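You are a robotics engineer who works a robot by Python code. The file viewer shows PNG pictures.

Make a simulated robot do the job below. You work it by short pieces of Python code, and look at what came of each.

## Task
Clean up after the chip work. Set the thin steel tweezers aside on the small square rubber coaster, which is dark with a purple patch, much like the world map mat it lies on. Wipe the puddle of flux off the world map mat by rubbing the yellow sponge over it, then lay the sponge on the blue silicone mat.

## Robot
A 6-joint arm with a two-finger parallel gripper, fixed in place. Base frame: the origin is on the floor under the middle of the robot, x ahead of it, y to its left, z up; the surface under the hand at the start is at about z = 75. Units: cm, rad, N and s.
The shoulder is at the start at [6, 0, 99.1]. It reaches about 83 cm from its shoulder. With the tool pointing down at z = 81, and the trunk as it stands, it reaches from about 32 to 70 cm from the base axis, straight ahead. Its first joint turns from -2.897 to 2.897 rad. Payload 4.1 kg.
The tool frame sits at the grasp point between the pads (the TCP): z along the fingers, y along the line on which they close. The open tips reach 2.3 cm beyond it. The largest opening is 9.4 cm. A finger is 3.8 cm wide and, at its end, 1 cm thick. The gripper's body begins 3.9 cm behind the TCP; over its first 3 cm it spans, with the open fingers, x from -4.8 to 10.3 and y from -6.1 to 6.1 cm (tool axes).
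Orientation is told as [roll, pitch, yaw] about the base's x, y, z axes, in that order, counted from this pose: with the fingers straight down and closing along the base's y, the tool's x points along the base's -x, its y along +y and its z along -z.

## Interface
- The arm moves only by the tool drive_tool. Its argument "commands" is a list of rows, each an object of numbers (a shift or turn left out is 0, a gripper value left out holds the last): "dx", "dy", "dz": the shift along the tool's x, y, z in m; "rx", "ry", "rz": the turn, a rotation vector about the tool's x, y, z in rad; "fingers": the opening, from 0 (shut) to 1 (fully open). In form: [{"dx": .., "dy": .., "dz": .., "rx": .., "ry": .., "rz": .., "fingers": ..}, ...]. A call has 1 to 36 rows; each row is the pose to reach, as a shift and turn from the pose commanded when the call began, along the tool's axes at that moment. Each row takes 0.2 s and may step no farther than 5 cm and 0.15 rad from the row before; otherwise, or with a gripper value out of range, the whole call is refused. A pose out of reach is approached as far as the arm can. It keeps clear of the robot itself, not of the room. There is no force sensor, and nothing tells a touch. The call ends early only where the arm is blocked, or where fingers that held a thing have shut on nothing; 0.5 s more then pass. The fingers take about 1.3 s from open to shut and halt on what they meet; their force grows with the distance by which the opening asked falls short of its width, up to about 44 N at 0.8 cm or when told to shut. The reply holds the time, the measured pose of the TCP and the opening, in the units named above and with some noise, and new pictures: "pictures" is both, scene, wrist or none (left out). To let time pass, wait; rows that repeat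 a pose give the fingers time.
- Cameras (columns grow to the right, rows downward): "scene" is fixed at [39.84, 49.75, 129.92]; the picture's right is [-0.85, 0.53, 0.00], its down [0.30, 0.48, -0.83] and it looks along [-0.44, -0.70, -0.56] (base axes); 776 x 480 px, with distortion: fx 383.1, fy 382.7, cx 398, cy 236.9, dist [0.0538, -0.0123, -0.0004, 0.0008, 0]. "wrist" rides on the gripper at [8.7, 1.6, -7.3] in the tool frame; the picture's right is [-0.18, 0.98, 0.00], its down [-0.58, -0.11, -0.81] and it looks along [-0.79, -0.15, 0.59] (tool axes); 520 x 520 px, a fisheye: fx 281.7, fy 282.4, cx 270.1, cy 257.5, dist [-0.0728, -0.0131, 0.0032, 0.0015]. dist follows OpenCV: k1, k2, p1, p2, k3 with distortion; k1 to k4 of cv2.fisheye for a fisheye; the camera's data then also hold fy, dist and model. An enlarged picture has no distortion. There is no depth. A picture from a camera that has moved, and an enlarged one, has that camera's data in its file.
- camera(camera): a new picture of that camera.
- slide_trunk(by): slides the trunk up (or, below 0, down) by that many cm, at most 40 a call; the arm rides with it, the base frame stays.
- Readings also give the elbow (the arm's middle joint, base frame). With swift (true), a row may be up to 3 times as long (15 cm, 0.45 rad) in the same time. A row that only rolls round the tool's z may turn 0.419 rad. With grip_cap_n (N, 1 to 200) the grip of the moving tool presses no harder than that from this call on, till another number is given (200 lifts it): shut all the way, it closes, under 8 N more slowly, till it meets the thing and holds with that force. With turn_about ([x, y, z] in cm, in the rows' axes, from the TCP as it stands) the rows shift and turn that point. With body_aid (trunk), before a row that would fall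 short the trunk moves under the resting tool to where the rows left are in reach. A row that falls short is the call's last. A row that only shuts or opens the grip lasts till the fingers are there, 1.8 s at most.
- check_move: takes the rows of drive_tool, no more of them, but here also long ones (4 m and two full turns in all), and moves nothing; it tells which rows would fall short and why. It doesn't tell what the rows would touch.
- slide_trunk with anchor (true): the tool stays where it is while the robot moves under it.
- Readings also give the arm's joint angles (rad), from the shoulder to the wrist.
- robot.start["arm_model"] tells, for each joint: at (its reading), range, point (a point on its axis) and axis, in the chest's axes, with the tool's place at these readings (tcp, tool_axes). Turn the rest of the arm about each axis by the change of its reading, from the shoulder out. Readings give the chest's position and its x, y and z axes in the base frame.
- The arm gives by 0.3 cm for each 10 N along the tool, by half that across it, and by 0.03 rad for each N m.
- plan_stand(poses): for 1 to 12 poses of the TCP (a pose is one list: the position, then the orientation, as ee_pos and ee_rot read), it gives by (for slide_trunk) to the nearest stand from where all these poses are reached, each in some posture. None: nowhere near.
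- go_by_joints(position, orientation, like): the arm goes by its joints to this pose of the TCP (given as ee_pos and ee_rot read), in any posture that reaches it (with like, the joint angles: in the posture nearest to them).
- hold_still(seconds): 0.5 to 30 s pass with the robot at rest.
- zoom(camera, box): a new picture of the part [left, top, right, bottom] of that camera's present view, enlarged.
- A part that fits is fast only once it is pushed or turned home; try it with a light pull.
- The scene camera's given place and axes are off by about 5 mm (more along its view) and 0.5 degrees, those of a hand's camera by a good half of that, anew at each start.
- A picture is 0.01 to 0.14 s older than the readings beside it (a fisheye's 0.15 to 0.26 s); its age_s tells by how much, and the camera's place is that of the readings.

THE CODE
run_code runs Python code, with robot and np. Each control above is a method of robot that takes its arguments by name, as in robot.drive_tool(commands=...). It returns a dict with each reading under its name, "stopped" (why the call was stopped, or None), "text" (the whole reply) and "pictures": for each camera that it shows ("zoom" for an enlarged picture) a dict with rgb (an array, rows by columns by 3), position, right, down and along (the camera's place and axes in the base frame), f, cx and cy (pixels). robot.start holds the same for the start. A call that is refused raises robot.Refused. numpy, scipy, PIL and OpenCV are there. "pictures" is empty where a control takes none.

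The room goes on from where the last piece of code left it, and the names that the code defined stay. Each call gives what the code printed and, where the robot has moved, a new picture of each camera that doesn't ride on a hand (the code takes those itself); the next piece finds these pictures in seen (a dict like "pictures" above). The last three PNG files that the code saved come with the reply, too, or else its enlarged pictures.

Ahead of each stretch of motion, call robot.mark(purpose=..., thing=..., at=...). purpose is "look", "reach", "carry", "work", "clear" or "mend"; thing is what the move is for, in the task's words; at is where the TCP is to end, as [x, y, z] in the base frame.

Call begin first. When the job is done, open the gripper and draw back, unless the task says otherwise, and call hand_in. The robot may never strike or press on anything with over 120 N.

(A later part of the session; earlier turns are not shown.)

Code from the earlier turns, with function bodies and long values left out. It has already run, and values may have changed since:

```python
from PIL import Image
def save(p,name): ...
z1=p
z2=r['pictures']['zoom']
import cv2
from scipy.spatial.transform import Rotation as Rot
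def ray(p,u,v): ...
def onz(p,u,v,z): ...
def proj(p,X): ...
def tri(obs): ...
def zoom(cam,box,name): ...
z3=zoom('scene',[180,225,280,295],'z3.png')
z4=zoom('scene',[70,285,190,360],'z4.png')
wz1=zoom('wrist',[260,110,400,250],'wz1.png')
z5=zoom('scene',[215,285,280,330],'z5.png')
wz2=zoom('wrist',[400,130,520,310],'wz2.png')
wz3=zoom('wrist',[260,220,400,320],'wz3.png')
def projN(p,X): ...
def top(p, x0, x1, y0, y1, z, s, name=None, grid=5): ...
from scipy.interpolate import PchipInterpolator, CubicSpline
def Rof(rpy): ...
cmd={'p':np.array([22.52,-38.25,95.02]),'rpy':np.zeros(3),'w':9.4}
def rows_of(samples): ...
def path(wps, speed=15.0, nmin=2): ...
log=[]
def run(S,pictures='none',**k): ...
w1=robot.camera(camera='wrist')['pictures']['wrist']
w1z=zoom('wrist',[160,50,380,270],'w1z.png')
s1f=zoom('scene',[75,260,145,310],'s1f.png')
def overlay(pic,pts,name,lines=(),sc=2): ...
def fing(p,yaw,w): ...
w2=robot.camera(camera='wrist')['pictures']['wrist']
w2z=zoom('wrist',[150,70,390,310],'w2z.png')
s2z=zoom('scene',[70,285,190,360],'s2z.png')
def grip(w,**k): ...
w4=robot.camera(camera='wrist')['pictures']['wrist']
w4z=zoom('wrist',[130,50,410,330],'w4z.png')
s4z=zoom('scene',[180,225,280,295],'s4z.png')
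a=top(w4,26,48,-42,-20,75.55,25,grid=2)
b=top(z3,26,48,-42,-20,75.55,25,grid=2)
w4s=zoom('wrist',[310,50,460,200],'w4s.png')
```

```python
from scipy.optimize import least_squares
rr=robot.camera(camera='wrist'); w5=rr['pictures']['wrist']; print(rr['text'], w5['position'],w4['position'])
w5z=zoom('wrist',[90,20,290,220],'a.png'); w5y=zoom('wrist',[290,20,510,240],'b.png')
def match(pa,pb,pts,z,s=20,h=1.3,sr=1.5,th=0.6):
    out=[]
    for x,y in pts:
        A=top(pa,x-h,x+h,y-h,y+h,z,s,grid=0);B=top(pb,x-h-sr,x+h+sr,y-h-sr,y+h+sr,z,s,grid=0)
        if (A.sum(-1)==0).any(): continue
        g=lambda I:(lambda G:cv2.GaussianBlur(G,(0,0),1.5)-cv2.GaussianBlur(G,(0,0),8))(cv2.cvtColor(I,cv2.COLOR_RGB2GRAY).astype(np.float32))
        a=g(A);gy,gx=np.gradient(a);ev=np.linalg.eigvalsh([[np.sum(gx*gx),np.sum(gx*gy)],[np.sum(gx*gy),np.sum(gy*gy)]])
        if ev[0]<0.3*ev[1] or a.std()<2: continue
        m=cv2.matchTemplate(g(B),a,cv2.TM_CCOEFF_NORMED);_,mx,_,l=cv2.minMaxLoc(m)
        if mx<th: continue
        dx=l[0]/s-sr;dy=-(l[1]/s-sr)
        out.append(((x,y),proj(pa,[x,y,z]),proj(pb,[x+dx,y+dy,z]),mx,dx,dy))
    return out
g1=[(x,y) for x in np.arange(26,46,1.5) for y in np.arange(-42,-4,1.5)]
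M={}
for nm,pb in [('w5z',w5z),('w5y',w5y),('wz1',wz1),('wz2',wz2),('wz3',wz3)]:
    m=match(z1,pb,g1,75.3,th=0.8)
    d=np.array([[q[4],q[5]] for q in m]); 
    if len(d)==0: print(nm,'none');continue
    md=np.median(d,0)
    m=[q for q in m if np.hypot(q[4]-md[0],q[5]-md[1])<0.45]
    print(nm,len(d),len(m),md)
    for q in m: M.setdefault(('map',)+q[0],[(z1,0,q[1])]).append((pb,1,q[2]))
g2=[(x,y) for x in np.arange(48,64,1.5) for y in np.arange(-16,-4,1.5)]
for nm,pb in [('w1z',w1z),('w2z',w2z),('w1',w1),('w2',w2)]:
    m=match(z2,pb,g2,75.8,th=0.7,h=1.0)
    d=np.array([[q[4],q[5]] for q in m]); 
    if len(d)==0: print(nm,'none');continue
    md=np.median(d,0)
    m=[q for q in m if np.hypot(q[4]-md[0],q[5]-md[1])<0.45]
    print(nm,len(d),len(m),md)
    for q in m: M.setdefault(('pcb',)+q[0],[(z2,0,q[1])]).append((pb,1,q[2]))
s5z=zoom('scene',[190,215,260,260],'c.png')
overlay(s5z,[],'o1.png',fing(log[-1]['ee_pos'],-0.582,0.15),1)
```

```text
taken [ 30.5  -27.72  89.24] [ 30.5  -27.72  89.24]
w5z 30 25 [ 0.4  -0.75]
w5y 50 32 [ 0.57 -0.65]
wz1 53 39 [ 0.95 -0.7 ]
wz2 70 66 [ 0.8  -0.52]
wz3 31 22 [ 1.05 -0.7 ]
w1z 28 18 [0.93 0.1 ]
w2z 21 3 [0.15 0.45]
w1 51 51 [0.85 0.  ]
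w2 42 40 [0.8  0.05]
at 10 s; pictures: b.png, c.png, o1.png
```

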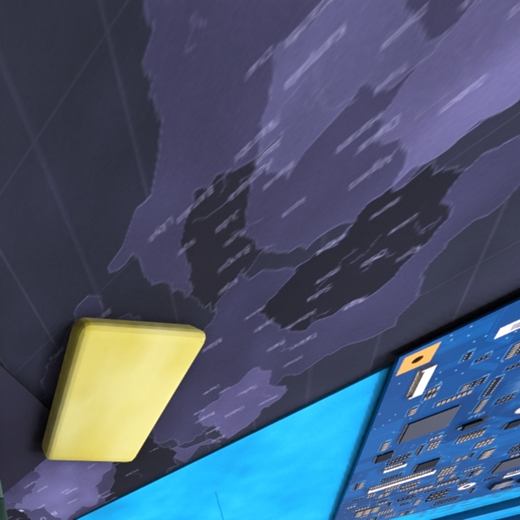

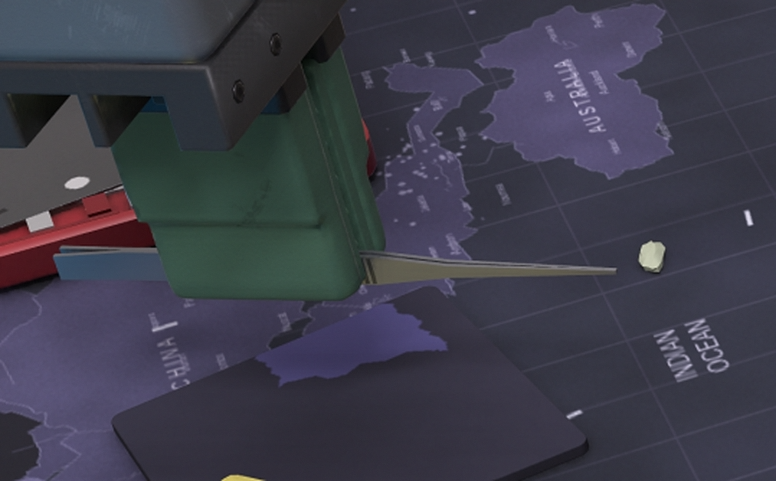

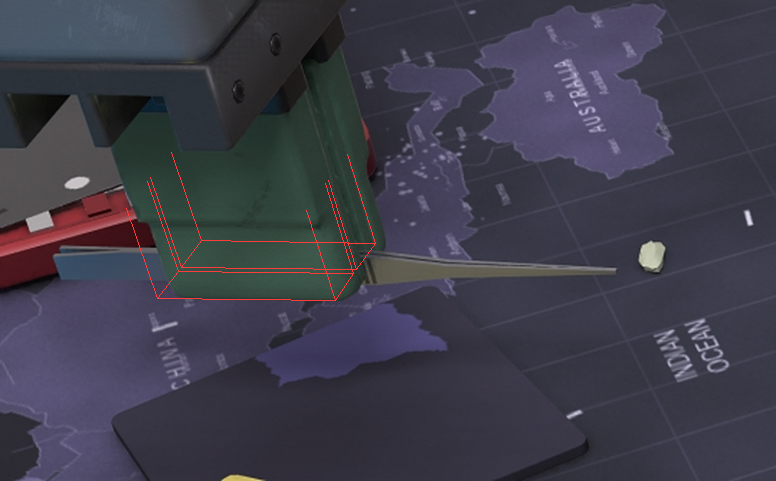

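```python
def corr(p,c):
    q=dict(p);A=np.stack([p['right'],p['down'],p['along']],1)
    q['position']=np.array(p['position'])+A@c[:3]
    B=A@Rot.from_rotvec(c[3:6]).as_matrix()
    q['right'],q['down'],q['along']=B.T
    return q
def camray(p,uv):
    o,d=ray(p,*uv);A=np.stack([p['right'],p['down'],p['along']],1);return o,A,A.T@d
OB=[]
for k,v in M.items():
    for pb,_,uv in v[1:]:
        if pb is w2z: continue
        OB.append((k[0]=='pcb',)+camray(v[0][0],v[0][2])+camray(pb,uv))
kind=np.array([o[0] for o in OB]);os_,As,ds,ow,Aw,dw=[np.array([o[i] for o in OB]) for i in range(1,7)]
def hit(o,A,d,c,z):
    O=o+A@c[:3];D=np.einsum('nij,nj->ni',A,Rot.from_rotvec(c[3:]).apply(d));return (O+D*((z-O[:,2])/D[:,2])[:,None])[:,:2]
def fpt(r,loc): return np.array(r['ee_pos'])+Rot.from_euler('xyz',r['ee_rot']).apply(loc)
# middle of the near finger's outer lower edge in the scene pictures
FO=[(s1f,fpt(log[0],[0,3.21/2+0.93,-2.23]),(416,357)),(s2z,fpt(log[1],[0,3.21/2+0.93,-2.23]),(315,307.5)),(s5z,fpt(log[3],[0,0.15/2+0.93,-2.23]),(264,299.5))]
def res(x):
    z=np.where(kind,x[13],x[12])
    e=(hit(os_,As,ds,x[:6],z)-hit(ow,Aw,dw,x[6:12],z)).ravel()/0.3
    f=np.concatenate([(proj(corr(p,x[:6]),X)-uv)/p['f']*90/0.1 for p,X,uv in FO])
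    return np.r_[e,f,x[:3]/[.5,.5,1],x[3:6]/0.009,x[6:9]/[.3,.3,.5],x[9:12]/0.005]
sol=least_squares(res,np.r_[np.zeros(12),75.3,75.8],loss='soft_l1')
x=sol.x;cs=x[:6];cw=x[6:12]
print(cs[:3],np.degrees(cs[3:]),cw[:3],np.degrees(cw[3:]),x[12:],np.std(res(x)[:2*len(OB)])*0.3,res(x)[2*len(OB):])
print(np.sqrt(np.diag(np.linalg.inv(sol.jac.T@sol.jac))))
Sc=lambda p:corr(p,cs);Wc=lambda p:corr(p,cw)
for n,a,b,c in [('crumb',(521,97),(88,190),(62,215)),('w2',(472,198),(239,242),(210,178)),('cA',(481,212),(285,239),(236,142)),('cB',(382,115),(75,304),(148,308))]:
    print(n,*tri([(Sc(z3),*a),(Wc(w4z),*c),(Wc(wz1),*b)]))
print('cC',*tri([(Sc(z3),176,202),(Wc(wz1),129,427)]))
print('tip',*tri([(Sc(s4z),499,105),(Wc(w4z),193,132)]))
for n,a,b in [('tipR',(580,143),(218,124)),('tipL',(585,176),(273,111)),('rear top',(109,308),(296,415)),('line end',(513,126),(165,200))]:
    print(n,*tri([(Sc(z4),*a),(Wc(w1z),*b)]))
for n,a,b in [('s1',(405,272),(122,259)),('s2',(317,370),(312,276)),('s3',(156,338),(193,483)),('s4',(252,238),(63,480))]:
    print(n,*tri([(Sc(z3),*a),(Wc(w4s),*b)]))
```

```text
[ 0.23 -0.17 -0.51] [ 0.12 -0.17 -0.23] [-0.06 -0.15 -0.34] [ 0.47  0.42 -0.11] [75.31 75.95] 0.057916929202393524 [ 0.5  -0.72  0.43 -0.2  -0.65  0.58  0.46 -0.33 -0.51  0.24 -0.32 -0.45
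 -0.2  -0.51 -0.69  1.63  1.47 -0.37]
[0.33 0.26 0.21 0.   0.   0.   0.12 0.08 0.14 0.   0.   0.   0.12 0.11]
crumb [ 29.12 -37.48  75.32] [0.02, 0.08, 0.09]
w2 [ 32.28 -32.14  75.27] [0.11, 0.09, 0.06]
cA [ 32.21 -30.55  75.66] [0.04, 0.04, 0.03]
cB [ 33.78 -38.67  75.54] [0.06, 0.07, 0.02]
cC [ 41.04 -37.09  75.48] [0.11, 0.11]
tip [ 30.78 -30.18  79.83] [0.02, 0.02]
tipR [ 49.8  -21.52  75.89] [0.05, 0.05]
tipL [ 49.8  -19.83  75.92] [0.04, 0.04]
rear top [ 61.71 -20.56  76.37] [0.0, 0.0]
line end [ 51.57 -23.88  75.57] [0.05, 0.05]
s1 [ 35.18 -26.59  76.92] [0.07, 0.07]
s2 [ 38.7  -23.3   76.74] [0.03, 0.03]
s3 [ 42.76 -27.51  76.91] [0.14, 0.14]
s4 [ 39.2  -30.76  77.28] [0.09, 0.09]
at 10 s; pictures: none, as the robot has not moved
```

```python
robot.mark(purpose='carry',thing='thin steel tweezers',at=[36.9,-34.05,78.05])
r=run(path([[36.9,-33.9,78.15,-0.62,0]],speed=4))
w6z=zoom('wrist',[130,50,410,330],'w6z.png')
s6z=zoom('scene',[180,225,280,295],'s6z.png')
```

```text
cmd [ 36.9  -33.9   78.15] -0.62 | meas [37.22, -34.0, 78.28] [0.0, 0.0, -0.616] w 0.15 t 11.2 stopped None
at 11 s; pictures: scene, w6z.png, s6z.png
```

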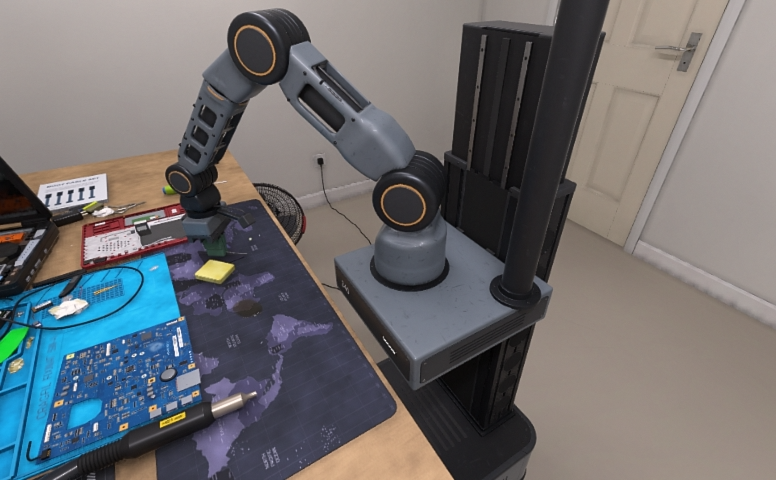

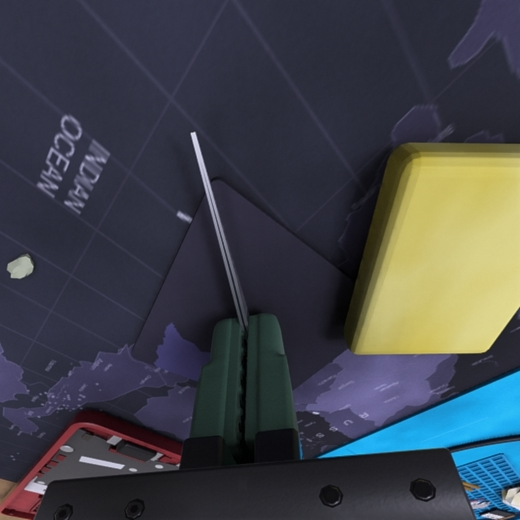

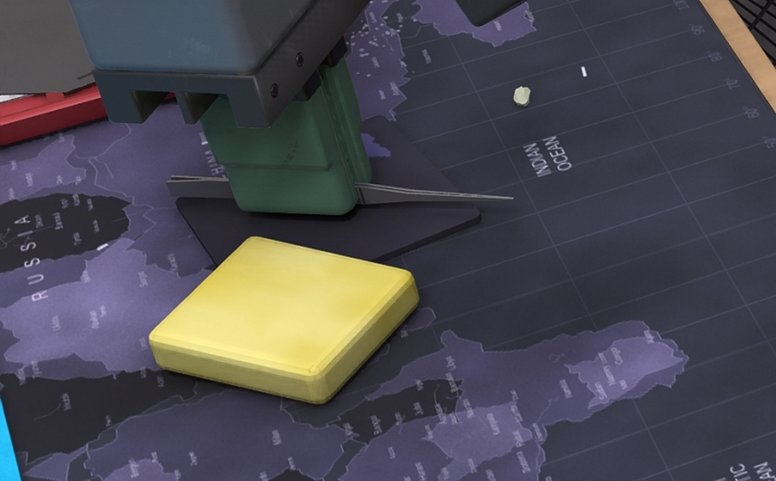

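```python
r=run(path([[36.7,-33.95,77.9,-0.625,0]],speed=4,nmin=1))
if r['ee_pos'][2]<78.17:
    robot.mark(purpose='clear',thing='thin steel tweezers',at=[37,-34.05,81.5])
    r=grip(2.4)
w7z=zoom('wrist',[130,50,410,330],'w6z.png')
s7z=zoom('scene',[180,225,280,295],'s6z.png')
```

```text
cmd [ 36.7  -33.95  77.9 ] -0.625 | meas [36.87, -34.08, 77.88] [-0.001, 0.0, -0.626] w 0.15 t 11.7 stopped None
cmd [ 36.7  -33.95  77.9 ] -0.625 | meas [36.86, -34.05, 77.87] [-0.001, 0.0, -0.626] w 2.41 t 12.7 stopped None
at 13 s; pictures: scene, w6z.png, s6z.png
```

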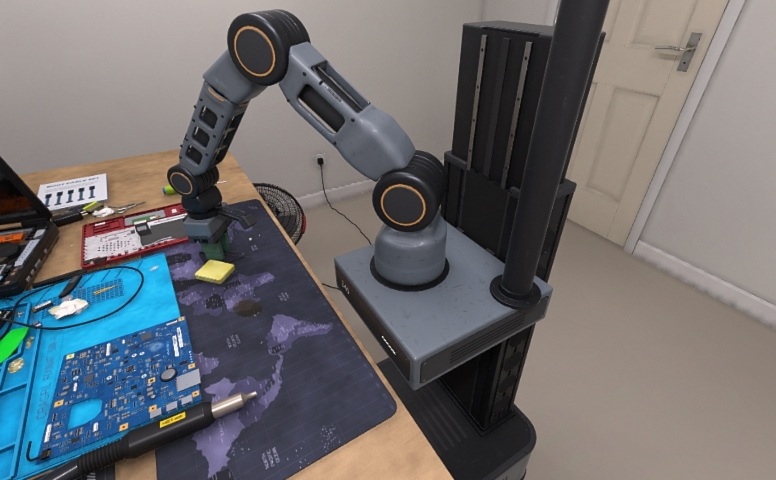

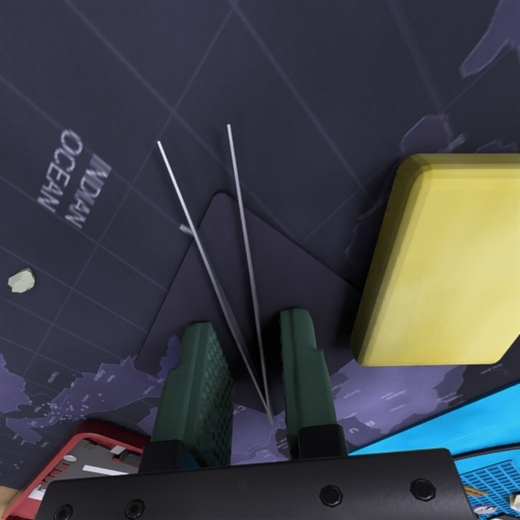

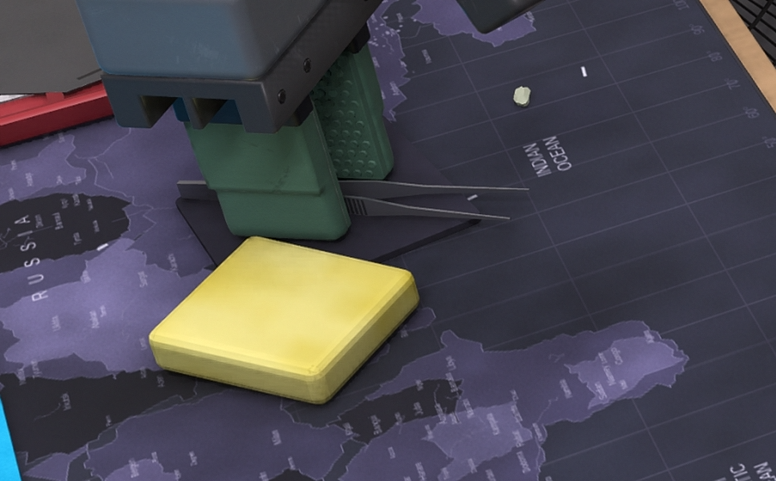

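```python
def path(wps,speed=15.,nmin=2):
    # wps: [x,y,z,yaw or rpy,width]
    P=[np.r_[cmd['p'],cmd['rpy'],cmd['w']]]+[np.r_[w[0],w[1],w[2],([0,0,w[3]] if np.isscalar(w[3]) else w[3]),w[4]].astype(float) for w in wps]
    P=np.array(P)
    seg=np.maximum.reduce([np.linalg.norm(np.diff(P[:,:3],axis=0),axis=1),np.abs(np.diff(P[:,5]))*25,np.full(len(P)-1,1e-3)])
    s=np.r_[0,np.cumsum(seg)]
    f=PchipInterpolator(s,P)
    n=max(nmin,int(np.ceil(s[-1]/speed/0.2)))
    while True:
        t=np.arange(1,n+1)/n; e=0.5-0.5*np.cos(np.pi*t)
        S=f(e*s[-1]);D=np.diff(np.vstack([P[0],S]),axis=0)
        if np.linalg.norm(D[:,:3],axis=1).max()<4.8 and np.linalg.norm(D[:,3:6],axis=1).max()<0.145: return S
        n+=1
rpy=(Rot.from_rotvec([-0.06,0.008,0])*Rot.from_euler('z',-0.81)).as_euler('xyz');print(rpy)
robot.mark(purpose='reach',thing='yellow sponge',at=[38.95,-27.0,78.3])
r=run(path([[36.7,-33.9,80.6,-0.63,2.4],[37.8,-30.5,82.3,rpy*[.5,.5,0]+[0,0,-0.73],5.5],[38.85,-26.8,80.8,rpy,6.9]],speed=6))
w8z=zoom('wrist',[110,30,430,350],'w8z.png')
s8z=zoom('scene',[180,225,280,295],'s8z.png')
top(Wc(w8z),32,46,-34,-20,76.95,40,'t.png',grid=1);
```

```text
[-0.05 -0.04 -0.81]
cmd [ 38.85 -26.8   80.8 ] -0.809 | meas [38.97, -26.77, 80.87] [-0.044, -0.038, -0.81] w 6.8 t 14.9 stopped None
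at 15 s; pictures: scene, w8z.png, s8z.png, t.png
```

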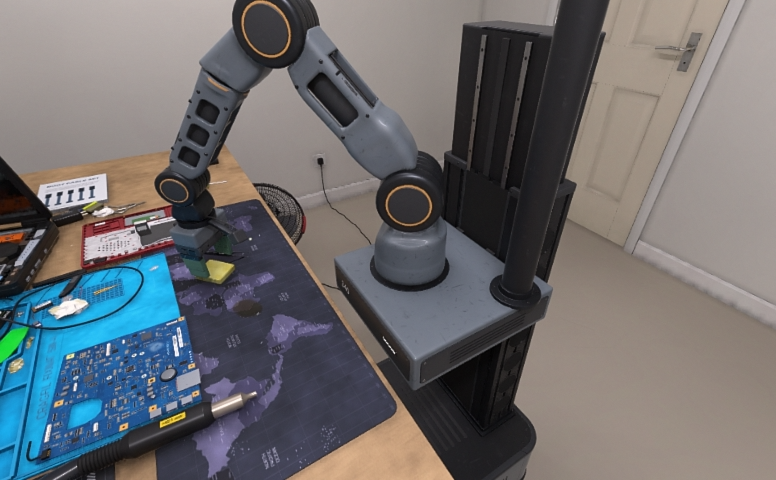

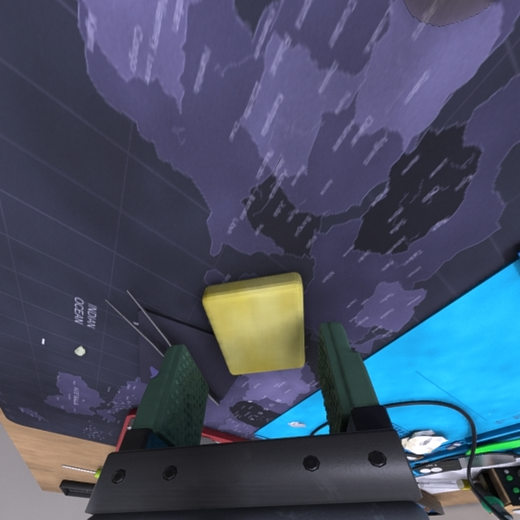

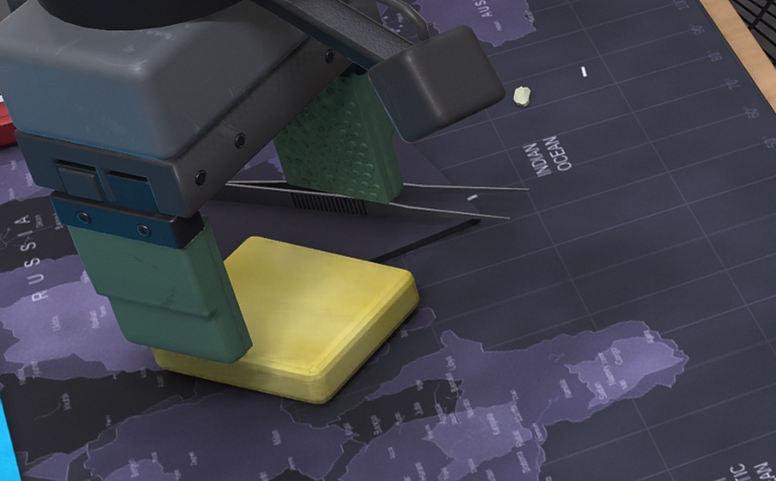

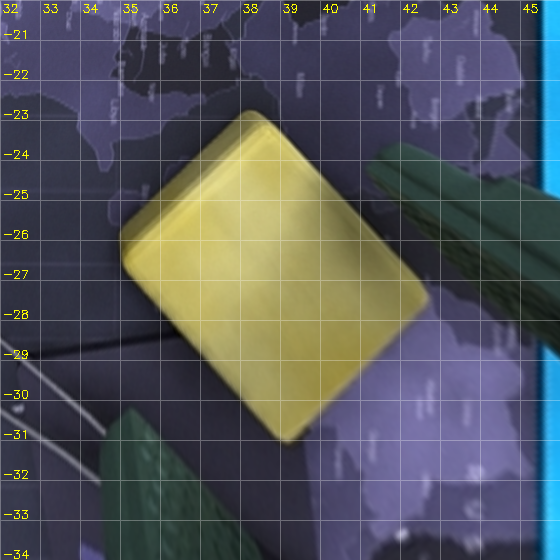

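```python
r=run(path([[38.75,-26.9,78.25,rpy,6.9]],speed=4))
r=grip(0,grip_cap_n=22)
w9z=zoom('wrist',[130,80,410,330],'w9z.png')
s9z=zoom('scene',[180,225,280,295],'s9z.png')
top(Sc(z5),31,41,-18,-8,75.33,60,'t.png',grid=1);
```

```text
cmd [ 38.75 -26.9   78.25] -0.809 | meas [38.82, -26.99, 78.15] [-0.044, -0.038, -0.81] w 6.8 t 16.0 stopped None
cmd [ 38.75 -26.9   78.25] -0.809 | meas [38.95, -26.97, 78.35] [-0.044, -0.042, -0.811] w 1.69 t 19.2 stopped None
at 19 s; pictures: scene, w9z.png, s9z.png, t.png
```

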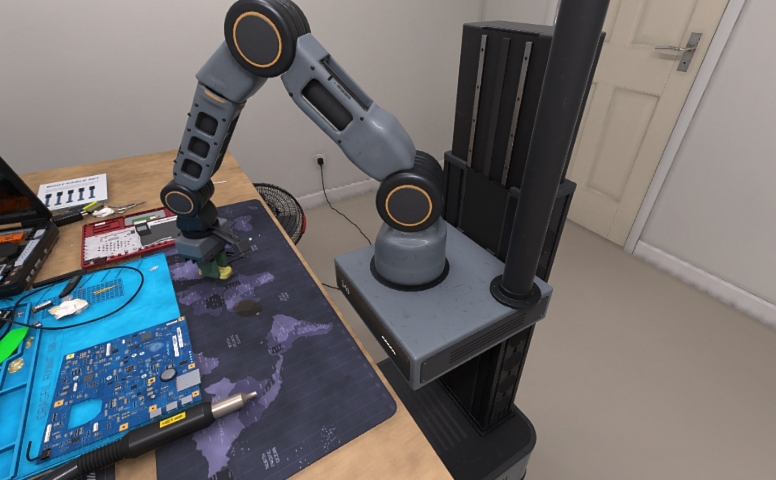

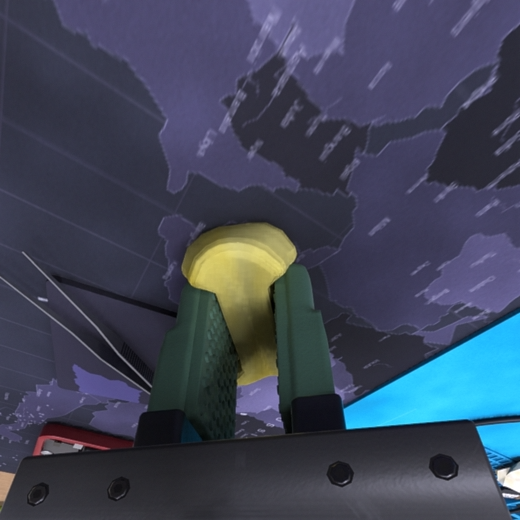

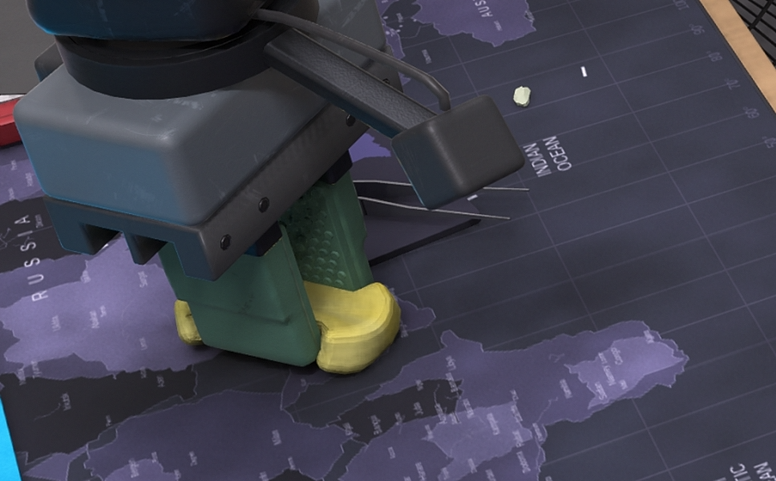

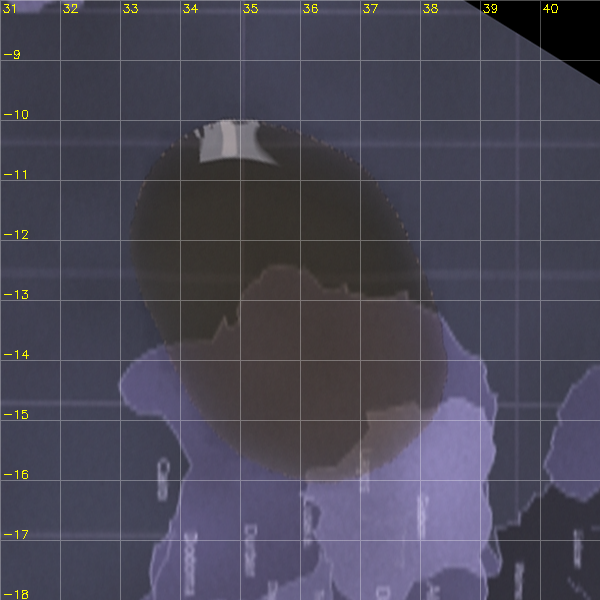

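```python
robot.mark(purpose='carry',thing='yellow sponge',at=[36.8,-15,79.8])
r=grip(3.3)
wa=zoom('wrist',[150,110,370,310],'wa.png')
r=run(path([[38.7,-26,80.3,-0.82,3.3],[37.7,-20.5,81,-0.9,3.3],[36.6,-15,79.8,-1.0,3.3]],speed=8))
wb=zoom('wrist',[150,110,370,310],'wb.png')
sb=zoom('scene',[195,265,285,325],'sb.png')
```

```text
cmd [ 38.75 -26.9   78.25] -0.809 | meas [38.81, -27.05, 78.17] [-0.044, -0.042, -0.811] w 3.38 t 20.0 stopped None
cmd [ 36.6 -15.   79.8] -1.0 | meas [36.65, -15.12, 79.6] [0.0, -0.001, -0.999] w 3.33 t 22.3 stopped None
at 22 s; pictures: scene, wa.png, wb.png, sb.png
```

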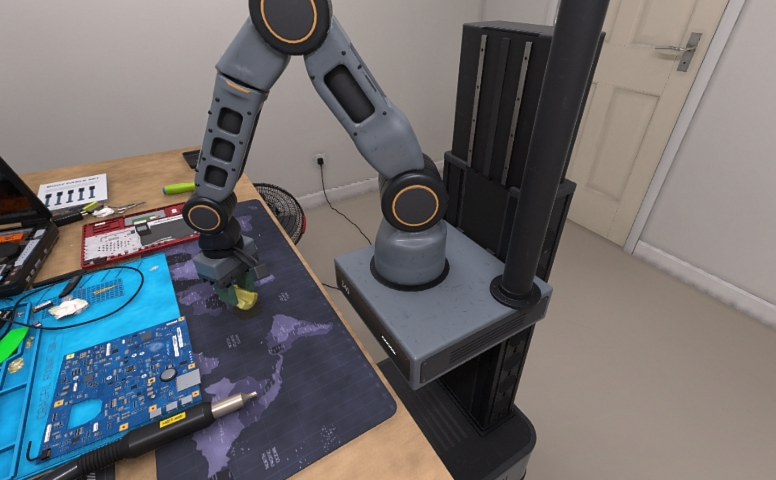

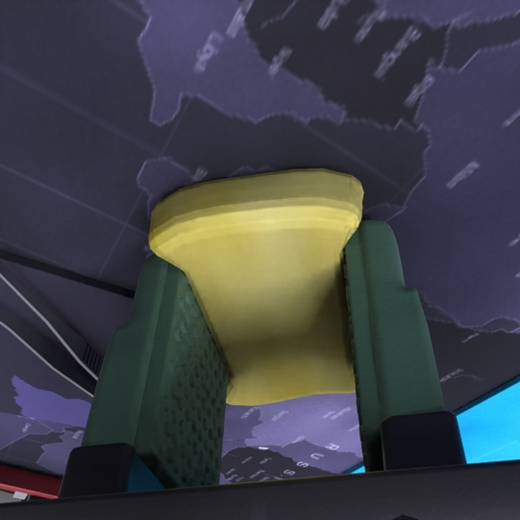

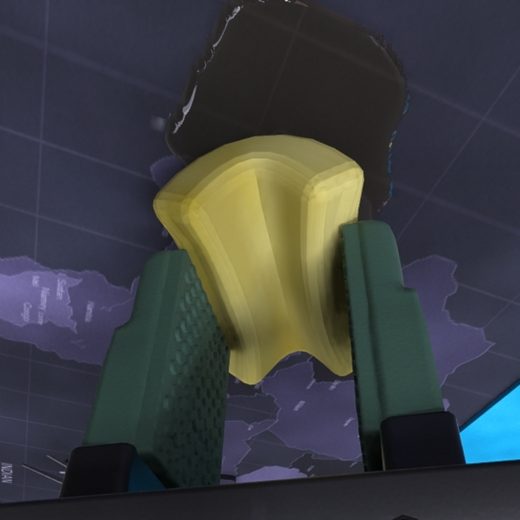

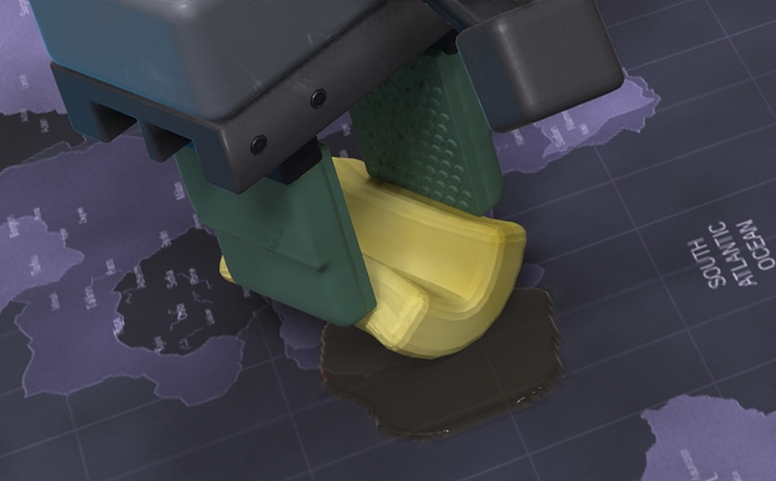

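```python
sc_=zoom('scene',[212,278,272,322],'sc.png')
wc_=zoom('wrist',[190,140,330,290],'wc.png')
for n,a,b in [('cornerL top',(497,228),(188,208)),('cornerR top',(421,295),(312,187)),('cornerL bottom',(524,231),(156,201)),('belly',(455,350),(272,135)),('valley',(452,311),(258,168))]:
    X,e=tri([(Sc(sb),*a),(Wc(wb),*b)]);print(n,X,e,Rot.from_euler('z',1.0).apply(X-r['ee_pos']))
top(Sc(sc_),31,41,-18,-8,75.33,60,'t.png',grid=1);
```

```text
cornerL top [ 33.77 -13.83  77.59] [0.08, 0.08] [-2.64 -1.72 -2.01]
cornerR top [ 35.99 -12.42  77.53] [0.08, 0.08] [-2.62  0.9  -2.07]
cornerL bottom [ 33.11 -14.71  76.49] [0.05, 0.05] [-2.26 -2.76 -3.11]
belly [ 35.46 -13.18  74.76] [0.18, 0.18] [-2.28  0.04 -4.84]
valley [ 35.26 -13.61  75.65] [0.16, 0.16] [-2.03 -0.35 -3.95]
at 22 s; pictures: sc.png, wc.png, t.png
```

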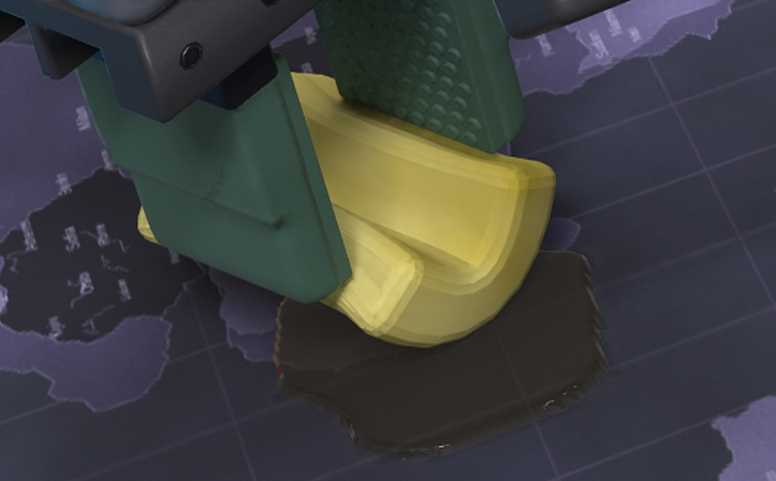

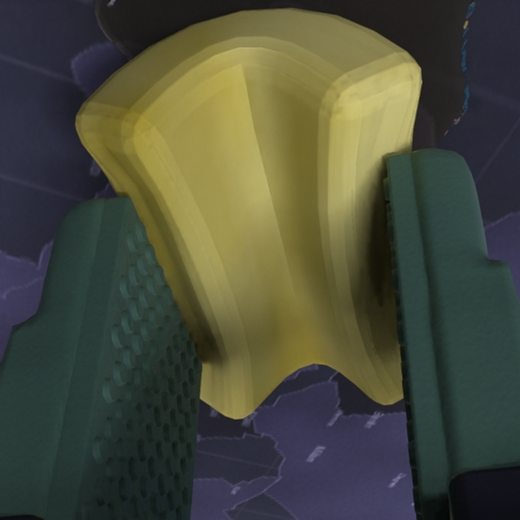

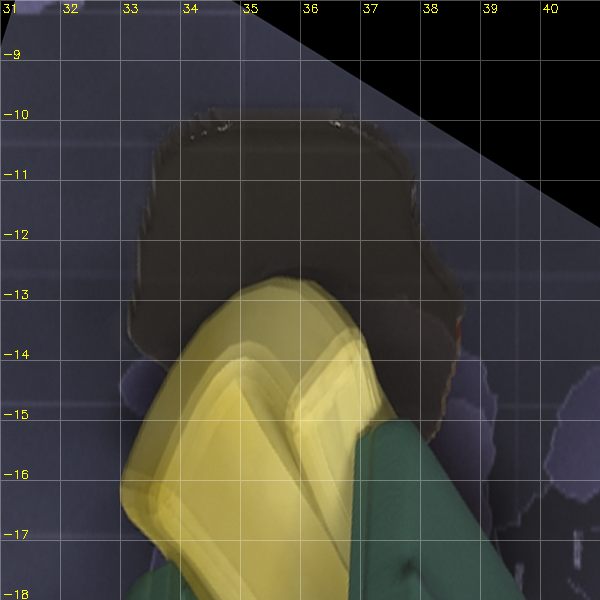

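```python
robot.mark(purpose='work',thing='puddle of flux',at=[36.5,-14.8,78.1])
r=run(path([[36.45,-14.8,78.15,-1.0,3.3]],speed=2))
sd=zoom('scene',[212,278,272,322],'sc.png')
wd=zoom('wrist',[150,110,370,310],'wc.png')
```

```text
cmd [ 36.45 -14.8   78.15] -1.0 | meas [36.37, -14.85, 78.08] [0.001, -0.001, -0.999] w 3.41 t 23.6 stopped None
at 24 s; pictures: scene, sc.png, wc.png
```

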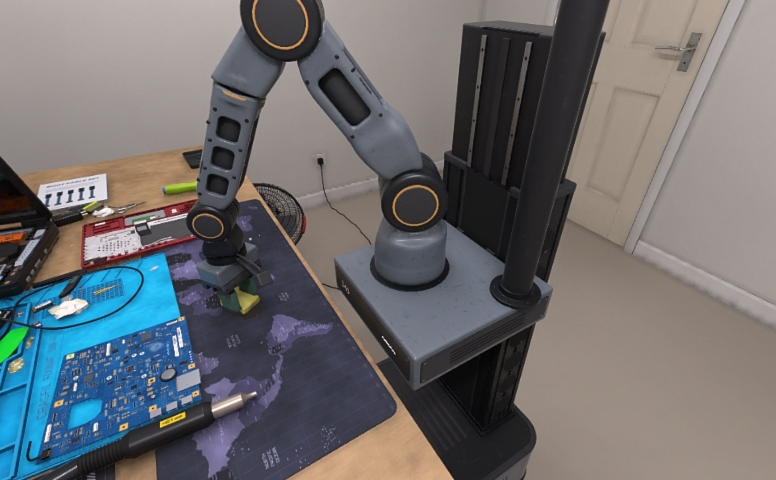

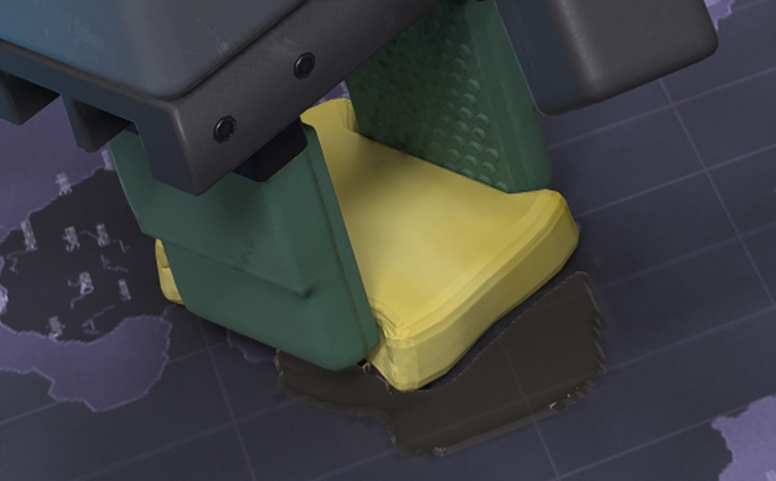

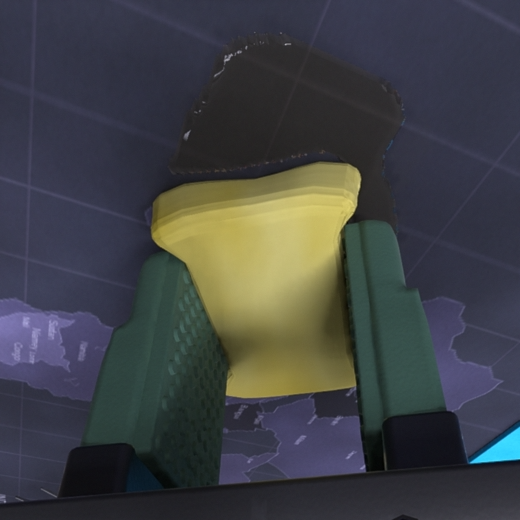

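```python
C=np.array([35.8,-13.0]);U=np.array([-0.54,0.841]);V=np.array([0.841,0.54])
n=34;t=np.arange(1,n+1)/n
e=t-np.sin(2*np.pi*t)/(2*np.pi)*0.35
ph=e*4*np.pi
a=2.0+1.0*np.clip(ph/np.pi,0,1)
S=np.array([np.r_[C-ai*np.cos(p)*U+1.7*np.sin(p)*V,78.3,0,0,-1.0,3.3] for ai,p in zip(a,ph)])
print(robot.check_move(commands=rows_of(S))['text'])
robot.mark(purpose='work',thing='puddle of flux',at=[float(v) for v in S[-1][:3]])
r=run(S)
se=zoom('scene',[205,272,285,328],'sc.png')
we=zoom('wrist',[130,40,390,300],'wc.png')
```

```text
every row is in reach
cmd [ 37.42 -15.52  78.3 ] -1.0 | meas [37.55, -15.7, 78.27] [0.0, 0.001, -0.999] w 3.38 t 30.7 stopped None
at 31 s; pictures: scene, sc.png, wc.png
```

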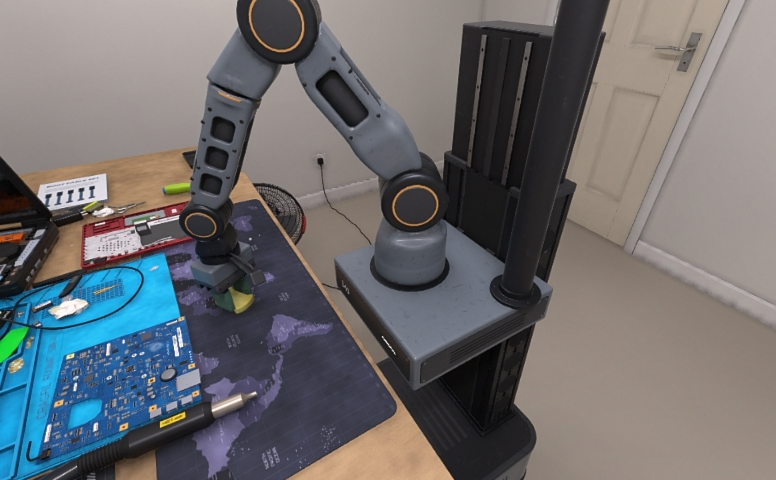

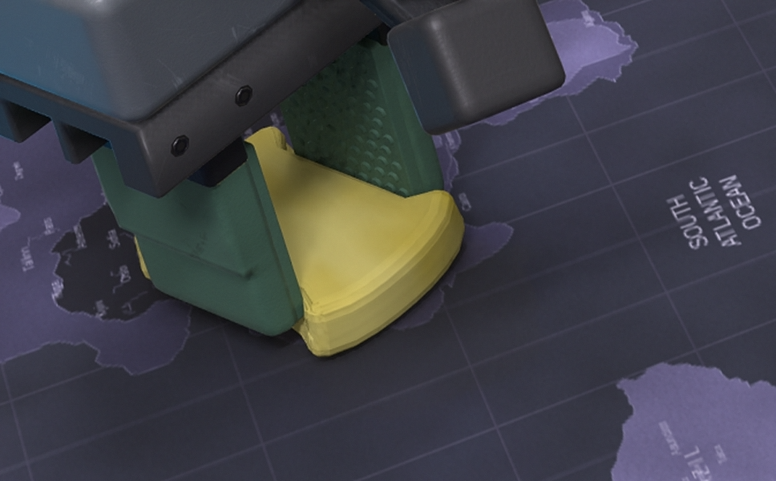

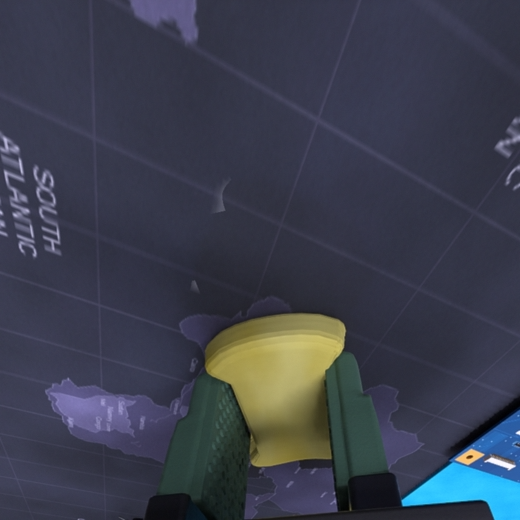

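```python
wf=zoom('wrist',[190,70,320,200],'wc.png')
def enh(im,g=4):
    im=im.astype(float);m=np.median(im.reshape(-1,3),0);return np.clip((im-m)*g+110,0,255).astype(np.uint8)
sf=robot.zoom(camera='scene',box=[215,285,280,330])['pictures']['zoom']
Image.fromarray(enh(np.asarray(sf['rgb']))).save('sc.png')
a=top(Wc(we),29,42,-18,-5,75.32,40,grid=0)
Image.fromarray(np.hstack([enh(a),top(Wc(we),29,42,-18,-5,75.32,40,grid=1)])).save('t.png')
print(onz(Wc(we),220,200,75.3),onz(Wc(we),194,286,75.3))
```

```text
[ 33.47 -10.66  75.3 ] [ 33.26 -13.14  75.3 ]
at 31 s; pictures: wc.png, sc.png, t.png
```

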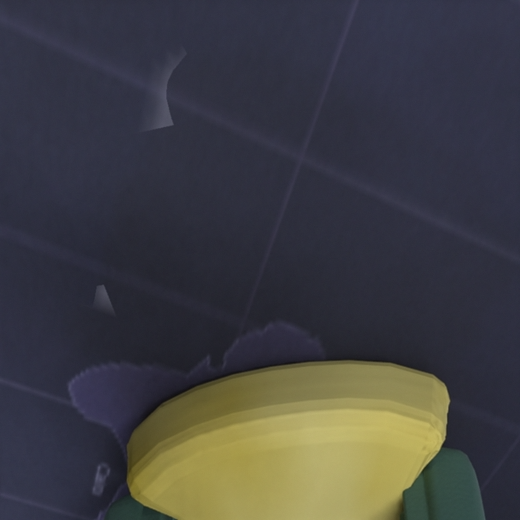

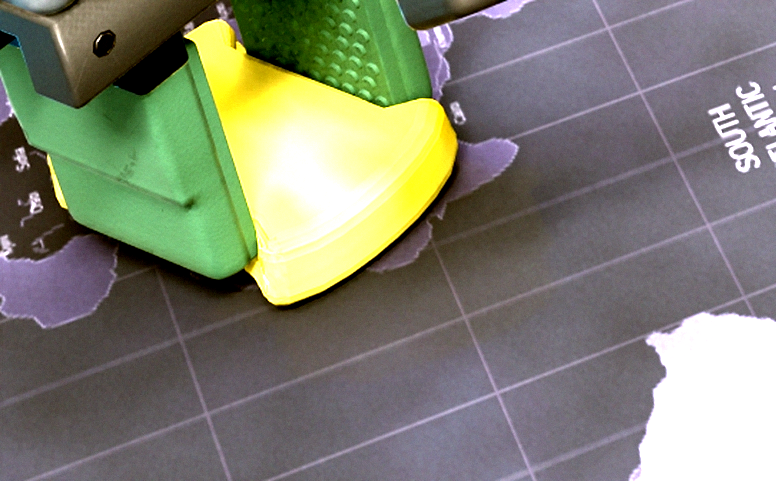

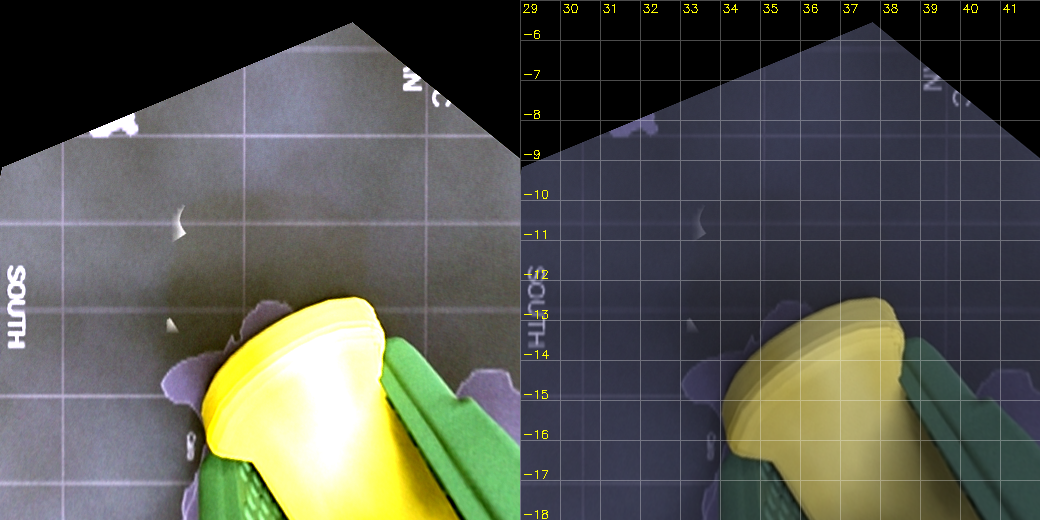

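```python
n=26;t=np.arange(1,n+1)/n
e=t-np.sin(2*np.pi*t)/(2*np.pi)*0.35
ph=e*4*np.pi
S=np.array([np.r_[C-3.0*np.cos(p)*U+(1.9-1.2*p/(4*np.pi))*np.sin(p)*V,78.3-0.15*min(1,4*ti,4*(1-ti)),0,0,-1.0,3.3] for ti,p in zip(t,ph)])
robot.mark(purpose='work',thing='puddle of flux',at=[float(v) for v in S[-1][:3]])
r=run(S)
wg=zoom('wrist',[130,40,390,300],'wc.png')
sg=robot.zoom(camera='scene',box=[215,285,280,330])['pictures']['zoom']
Image.fromarray(enh(np.asarray(sg['rgb']))).save('sc.png')
b=top(Wc(wg),29,42,-18,-5,75.32,40,grid=0)
Image.fromarray(np.hstack([enh(a),enh(b)])).save('t.png')
```

```text
cmd [ 37.42 -15.52  78.3 ] -1.0 | meas [37.39, -15.55, 78.32] [0.0, 0.001, -0.999] w 3.38 t 36.4 stopped None
at 36 s; pictures: scene, wc.png, sc.png, t.png
```

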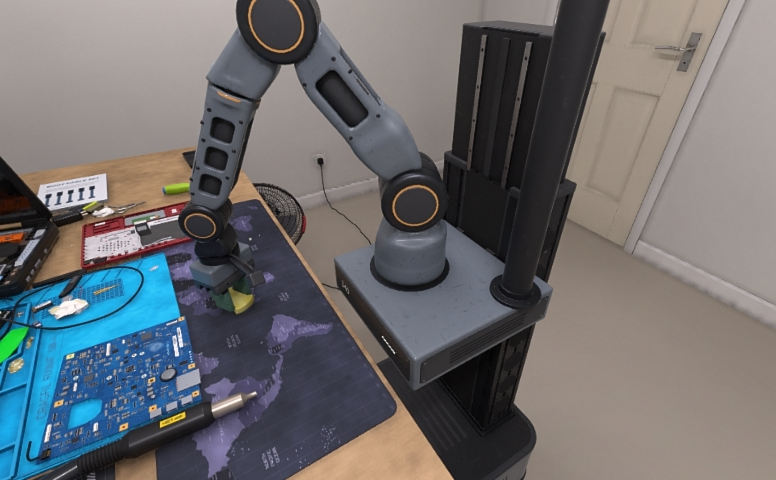

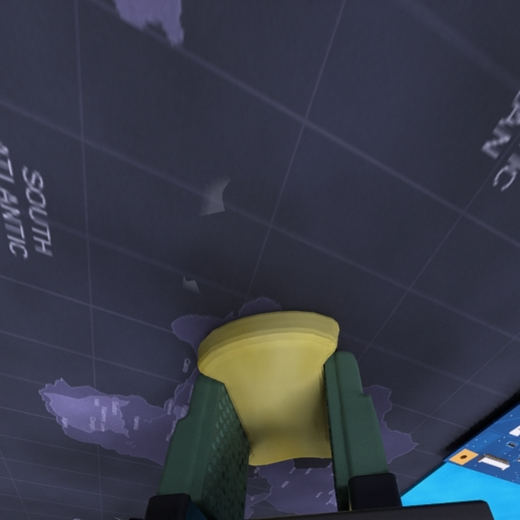

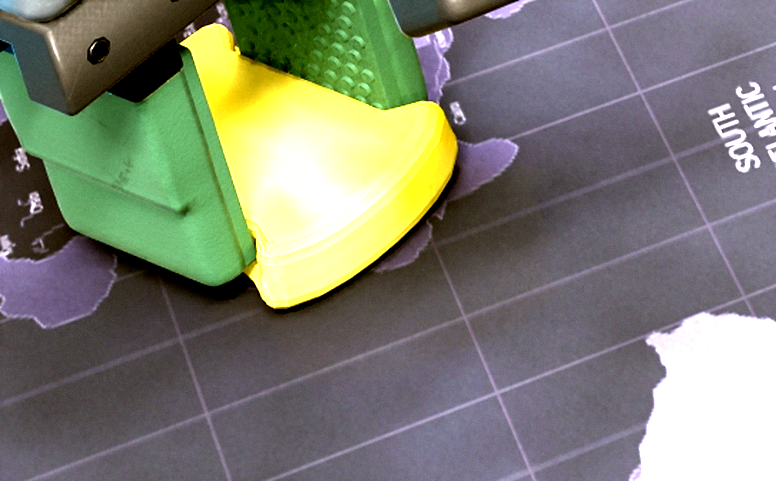

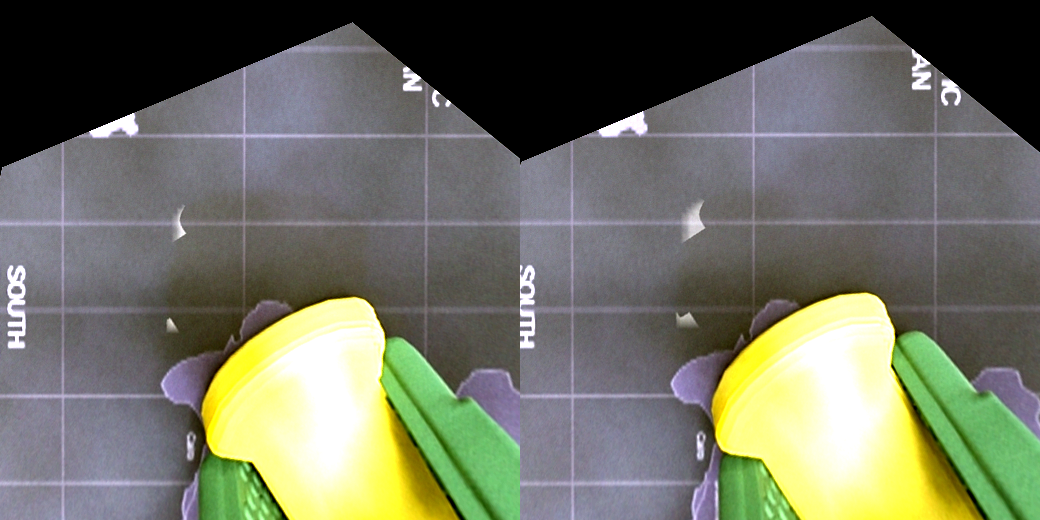

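```python
im=top(Wc(w1),44,62,-32,-14,75.6,40,grid=1)
def dr(im,c,yaw,hx,y0,y1,col):
    R=Rot.from_euler('z',yaw).as_matrix()[:2,:2]
    P=np.array([np.array(c)+R@q for q in [(-hx,y0),(hx,y0),(hx,y1),(-hx,y1)]])
    cv2.polylines(im,[np.stack([(P[:,0]-44)*40,(-14-P[:,1])*40],1).astype(np.int32)],True,col,2)
c=(51.8,-22.4)
dr(im,c,-1.0,3.1,-2.5,2.5,(255,255,0));dr(im,c,-1.0,1.9,3.1,4.1,(255,0,0));dr(im,c,-1.0,1.9,-4.1,-3.1,(255,0,0))
Image.fromarray(im).save('t.png')
```

```text
at 36 s; pictures: t.png
```

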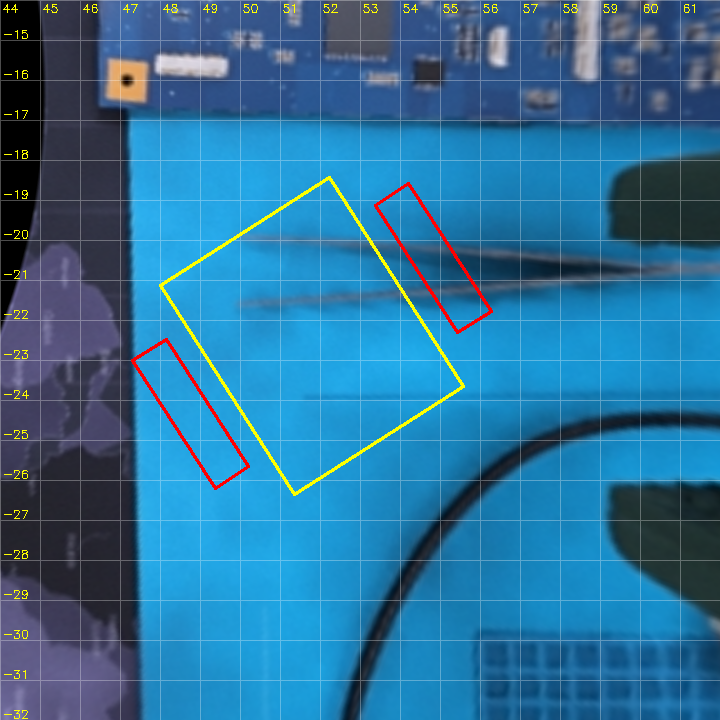

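```python
robot.mark(purpose='carry',thing='yellow sponge',at=[52.0,-22.1,78.6])
r=run(path([[37.7,-15.8,81.0,-1.0,3.3],[44.5,-20.5,83,-0.97,3.3],[51.4,-22,81.5,-0.95,3.3],[51.9,-22.05,78.6,-0.95,3.3]],speed=7))
sh=zoom('scene',[205,272,285,328],'sc.png')
wh=zoom('wrist',[110,60,430,330],'wc.png')
si=zoom('scene',[95,275,195,345],'t.png')
```

```text
cmd [ 51.9  -22.05  78.6 ] -0.95 | meas [51.94, -22.06, 78.65] [0.0, -0.002, -0.95] w 3.4 t 40.0 stopped None
at 40 s; pictures: scene, sc.png, wc.png, t.png
```

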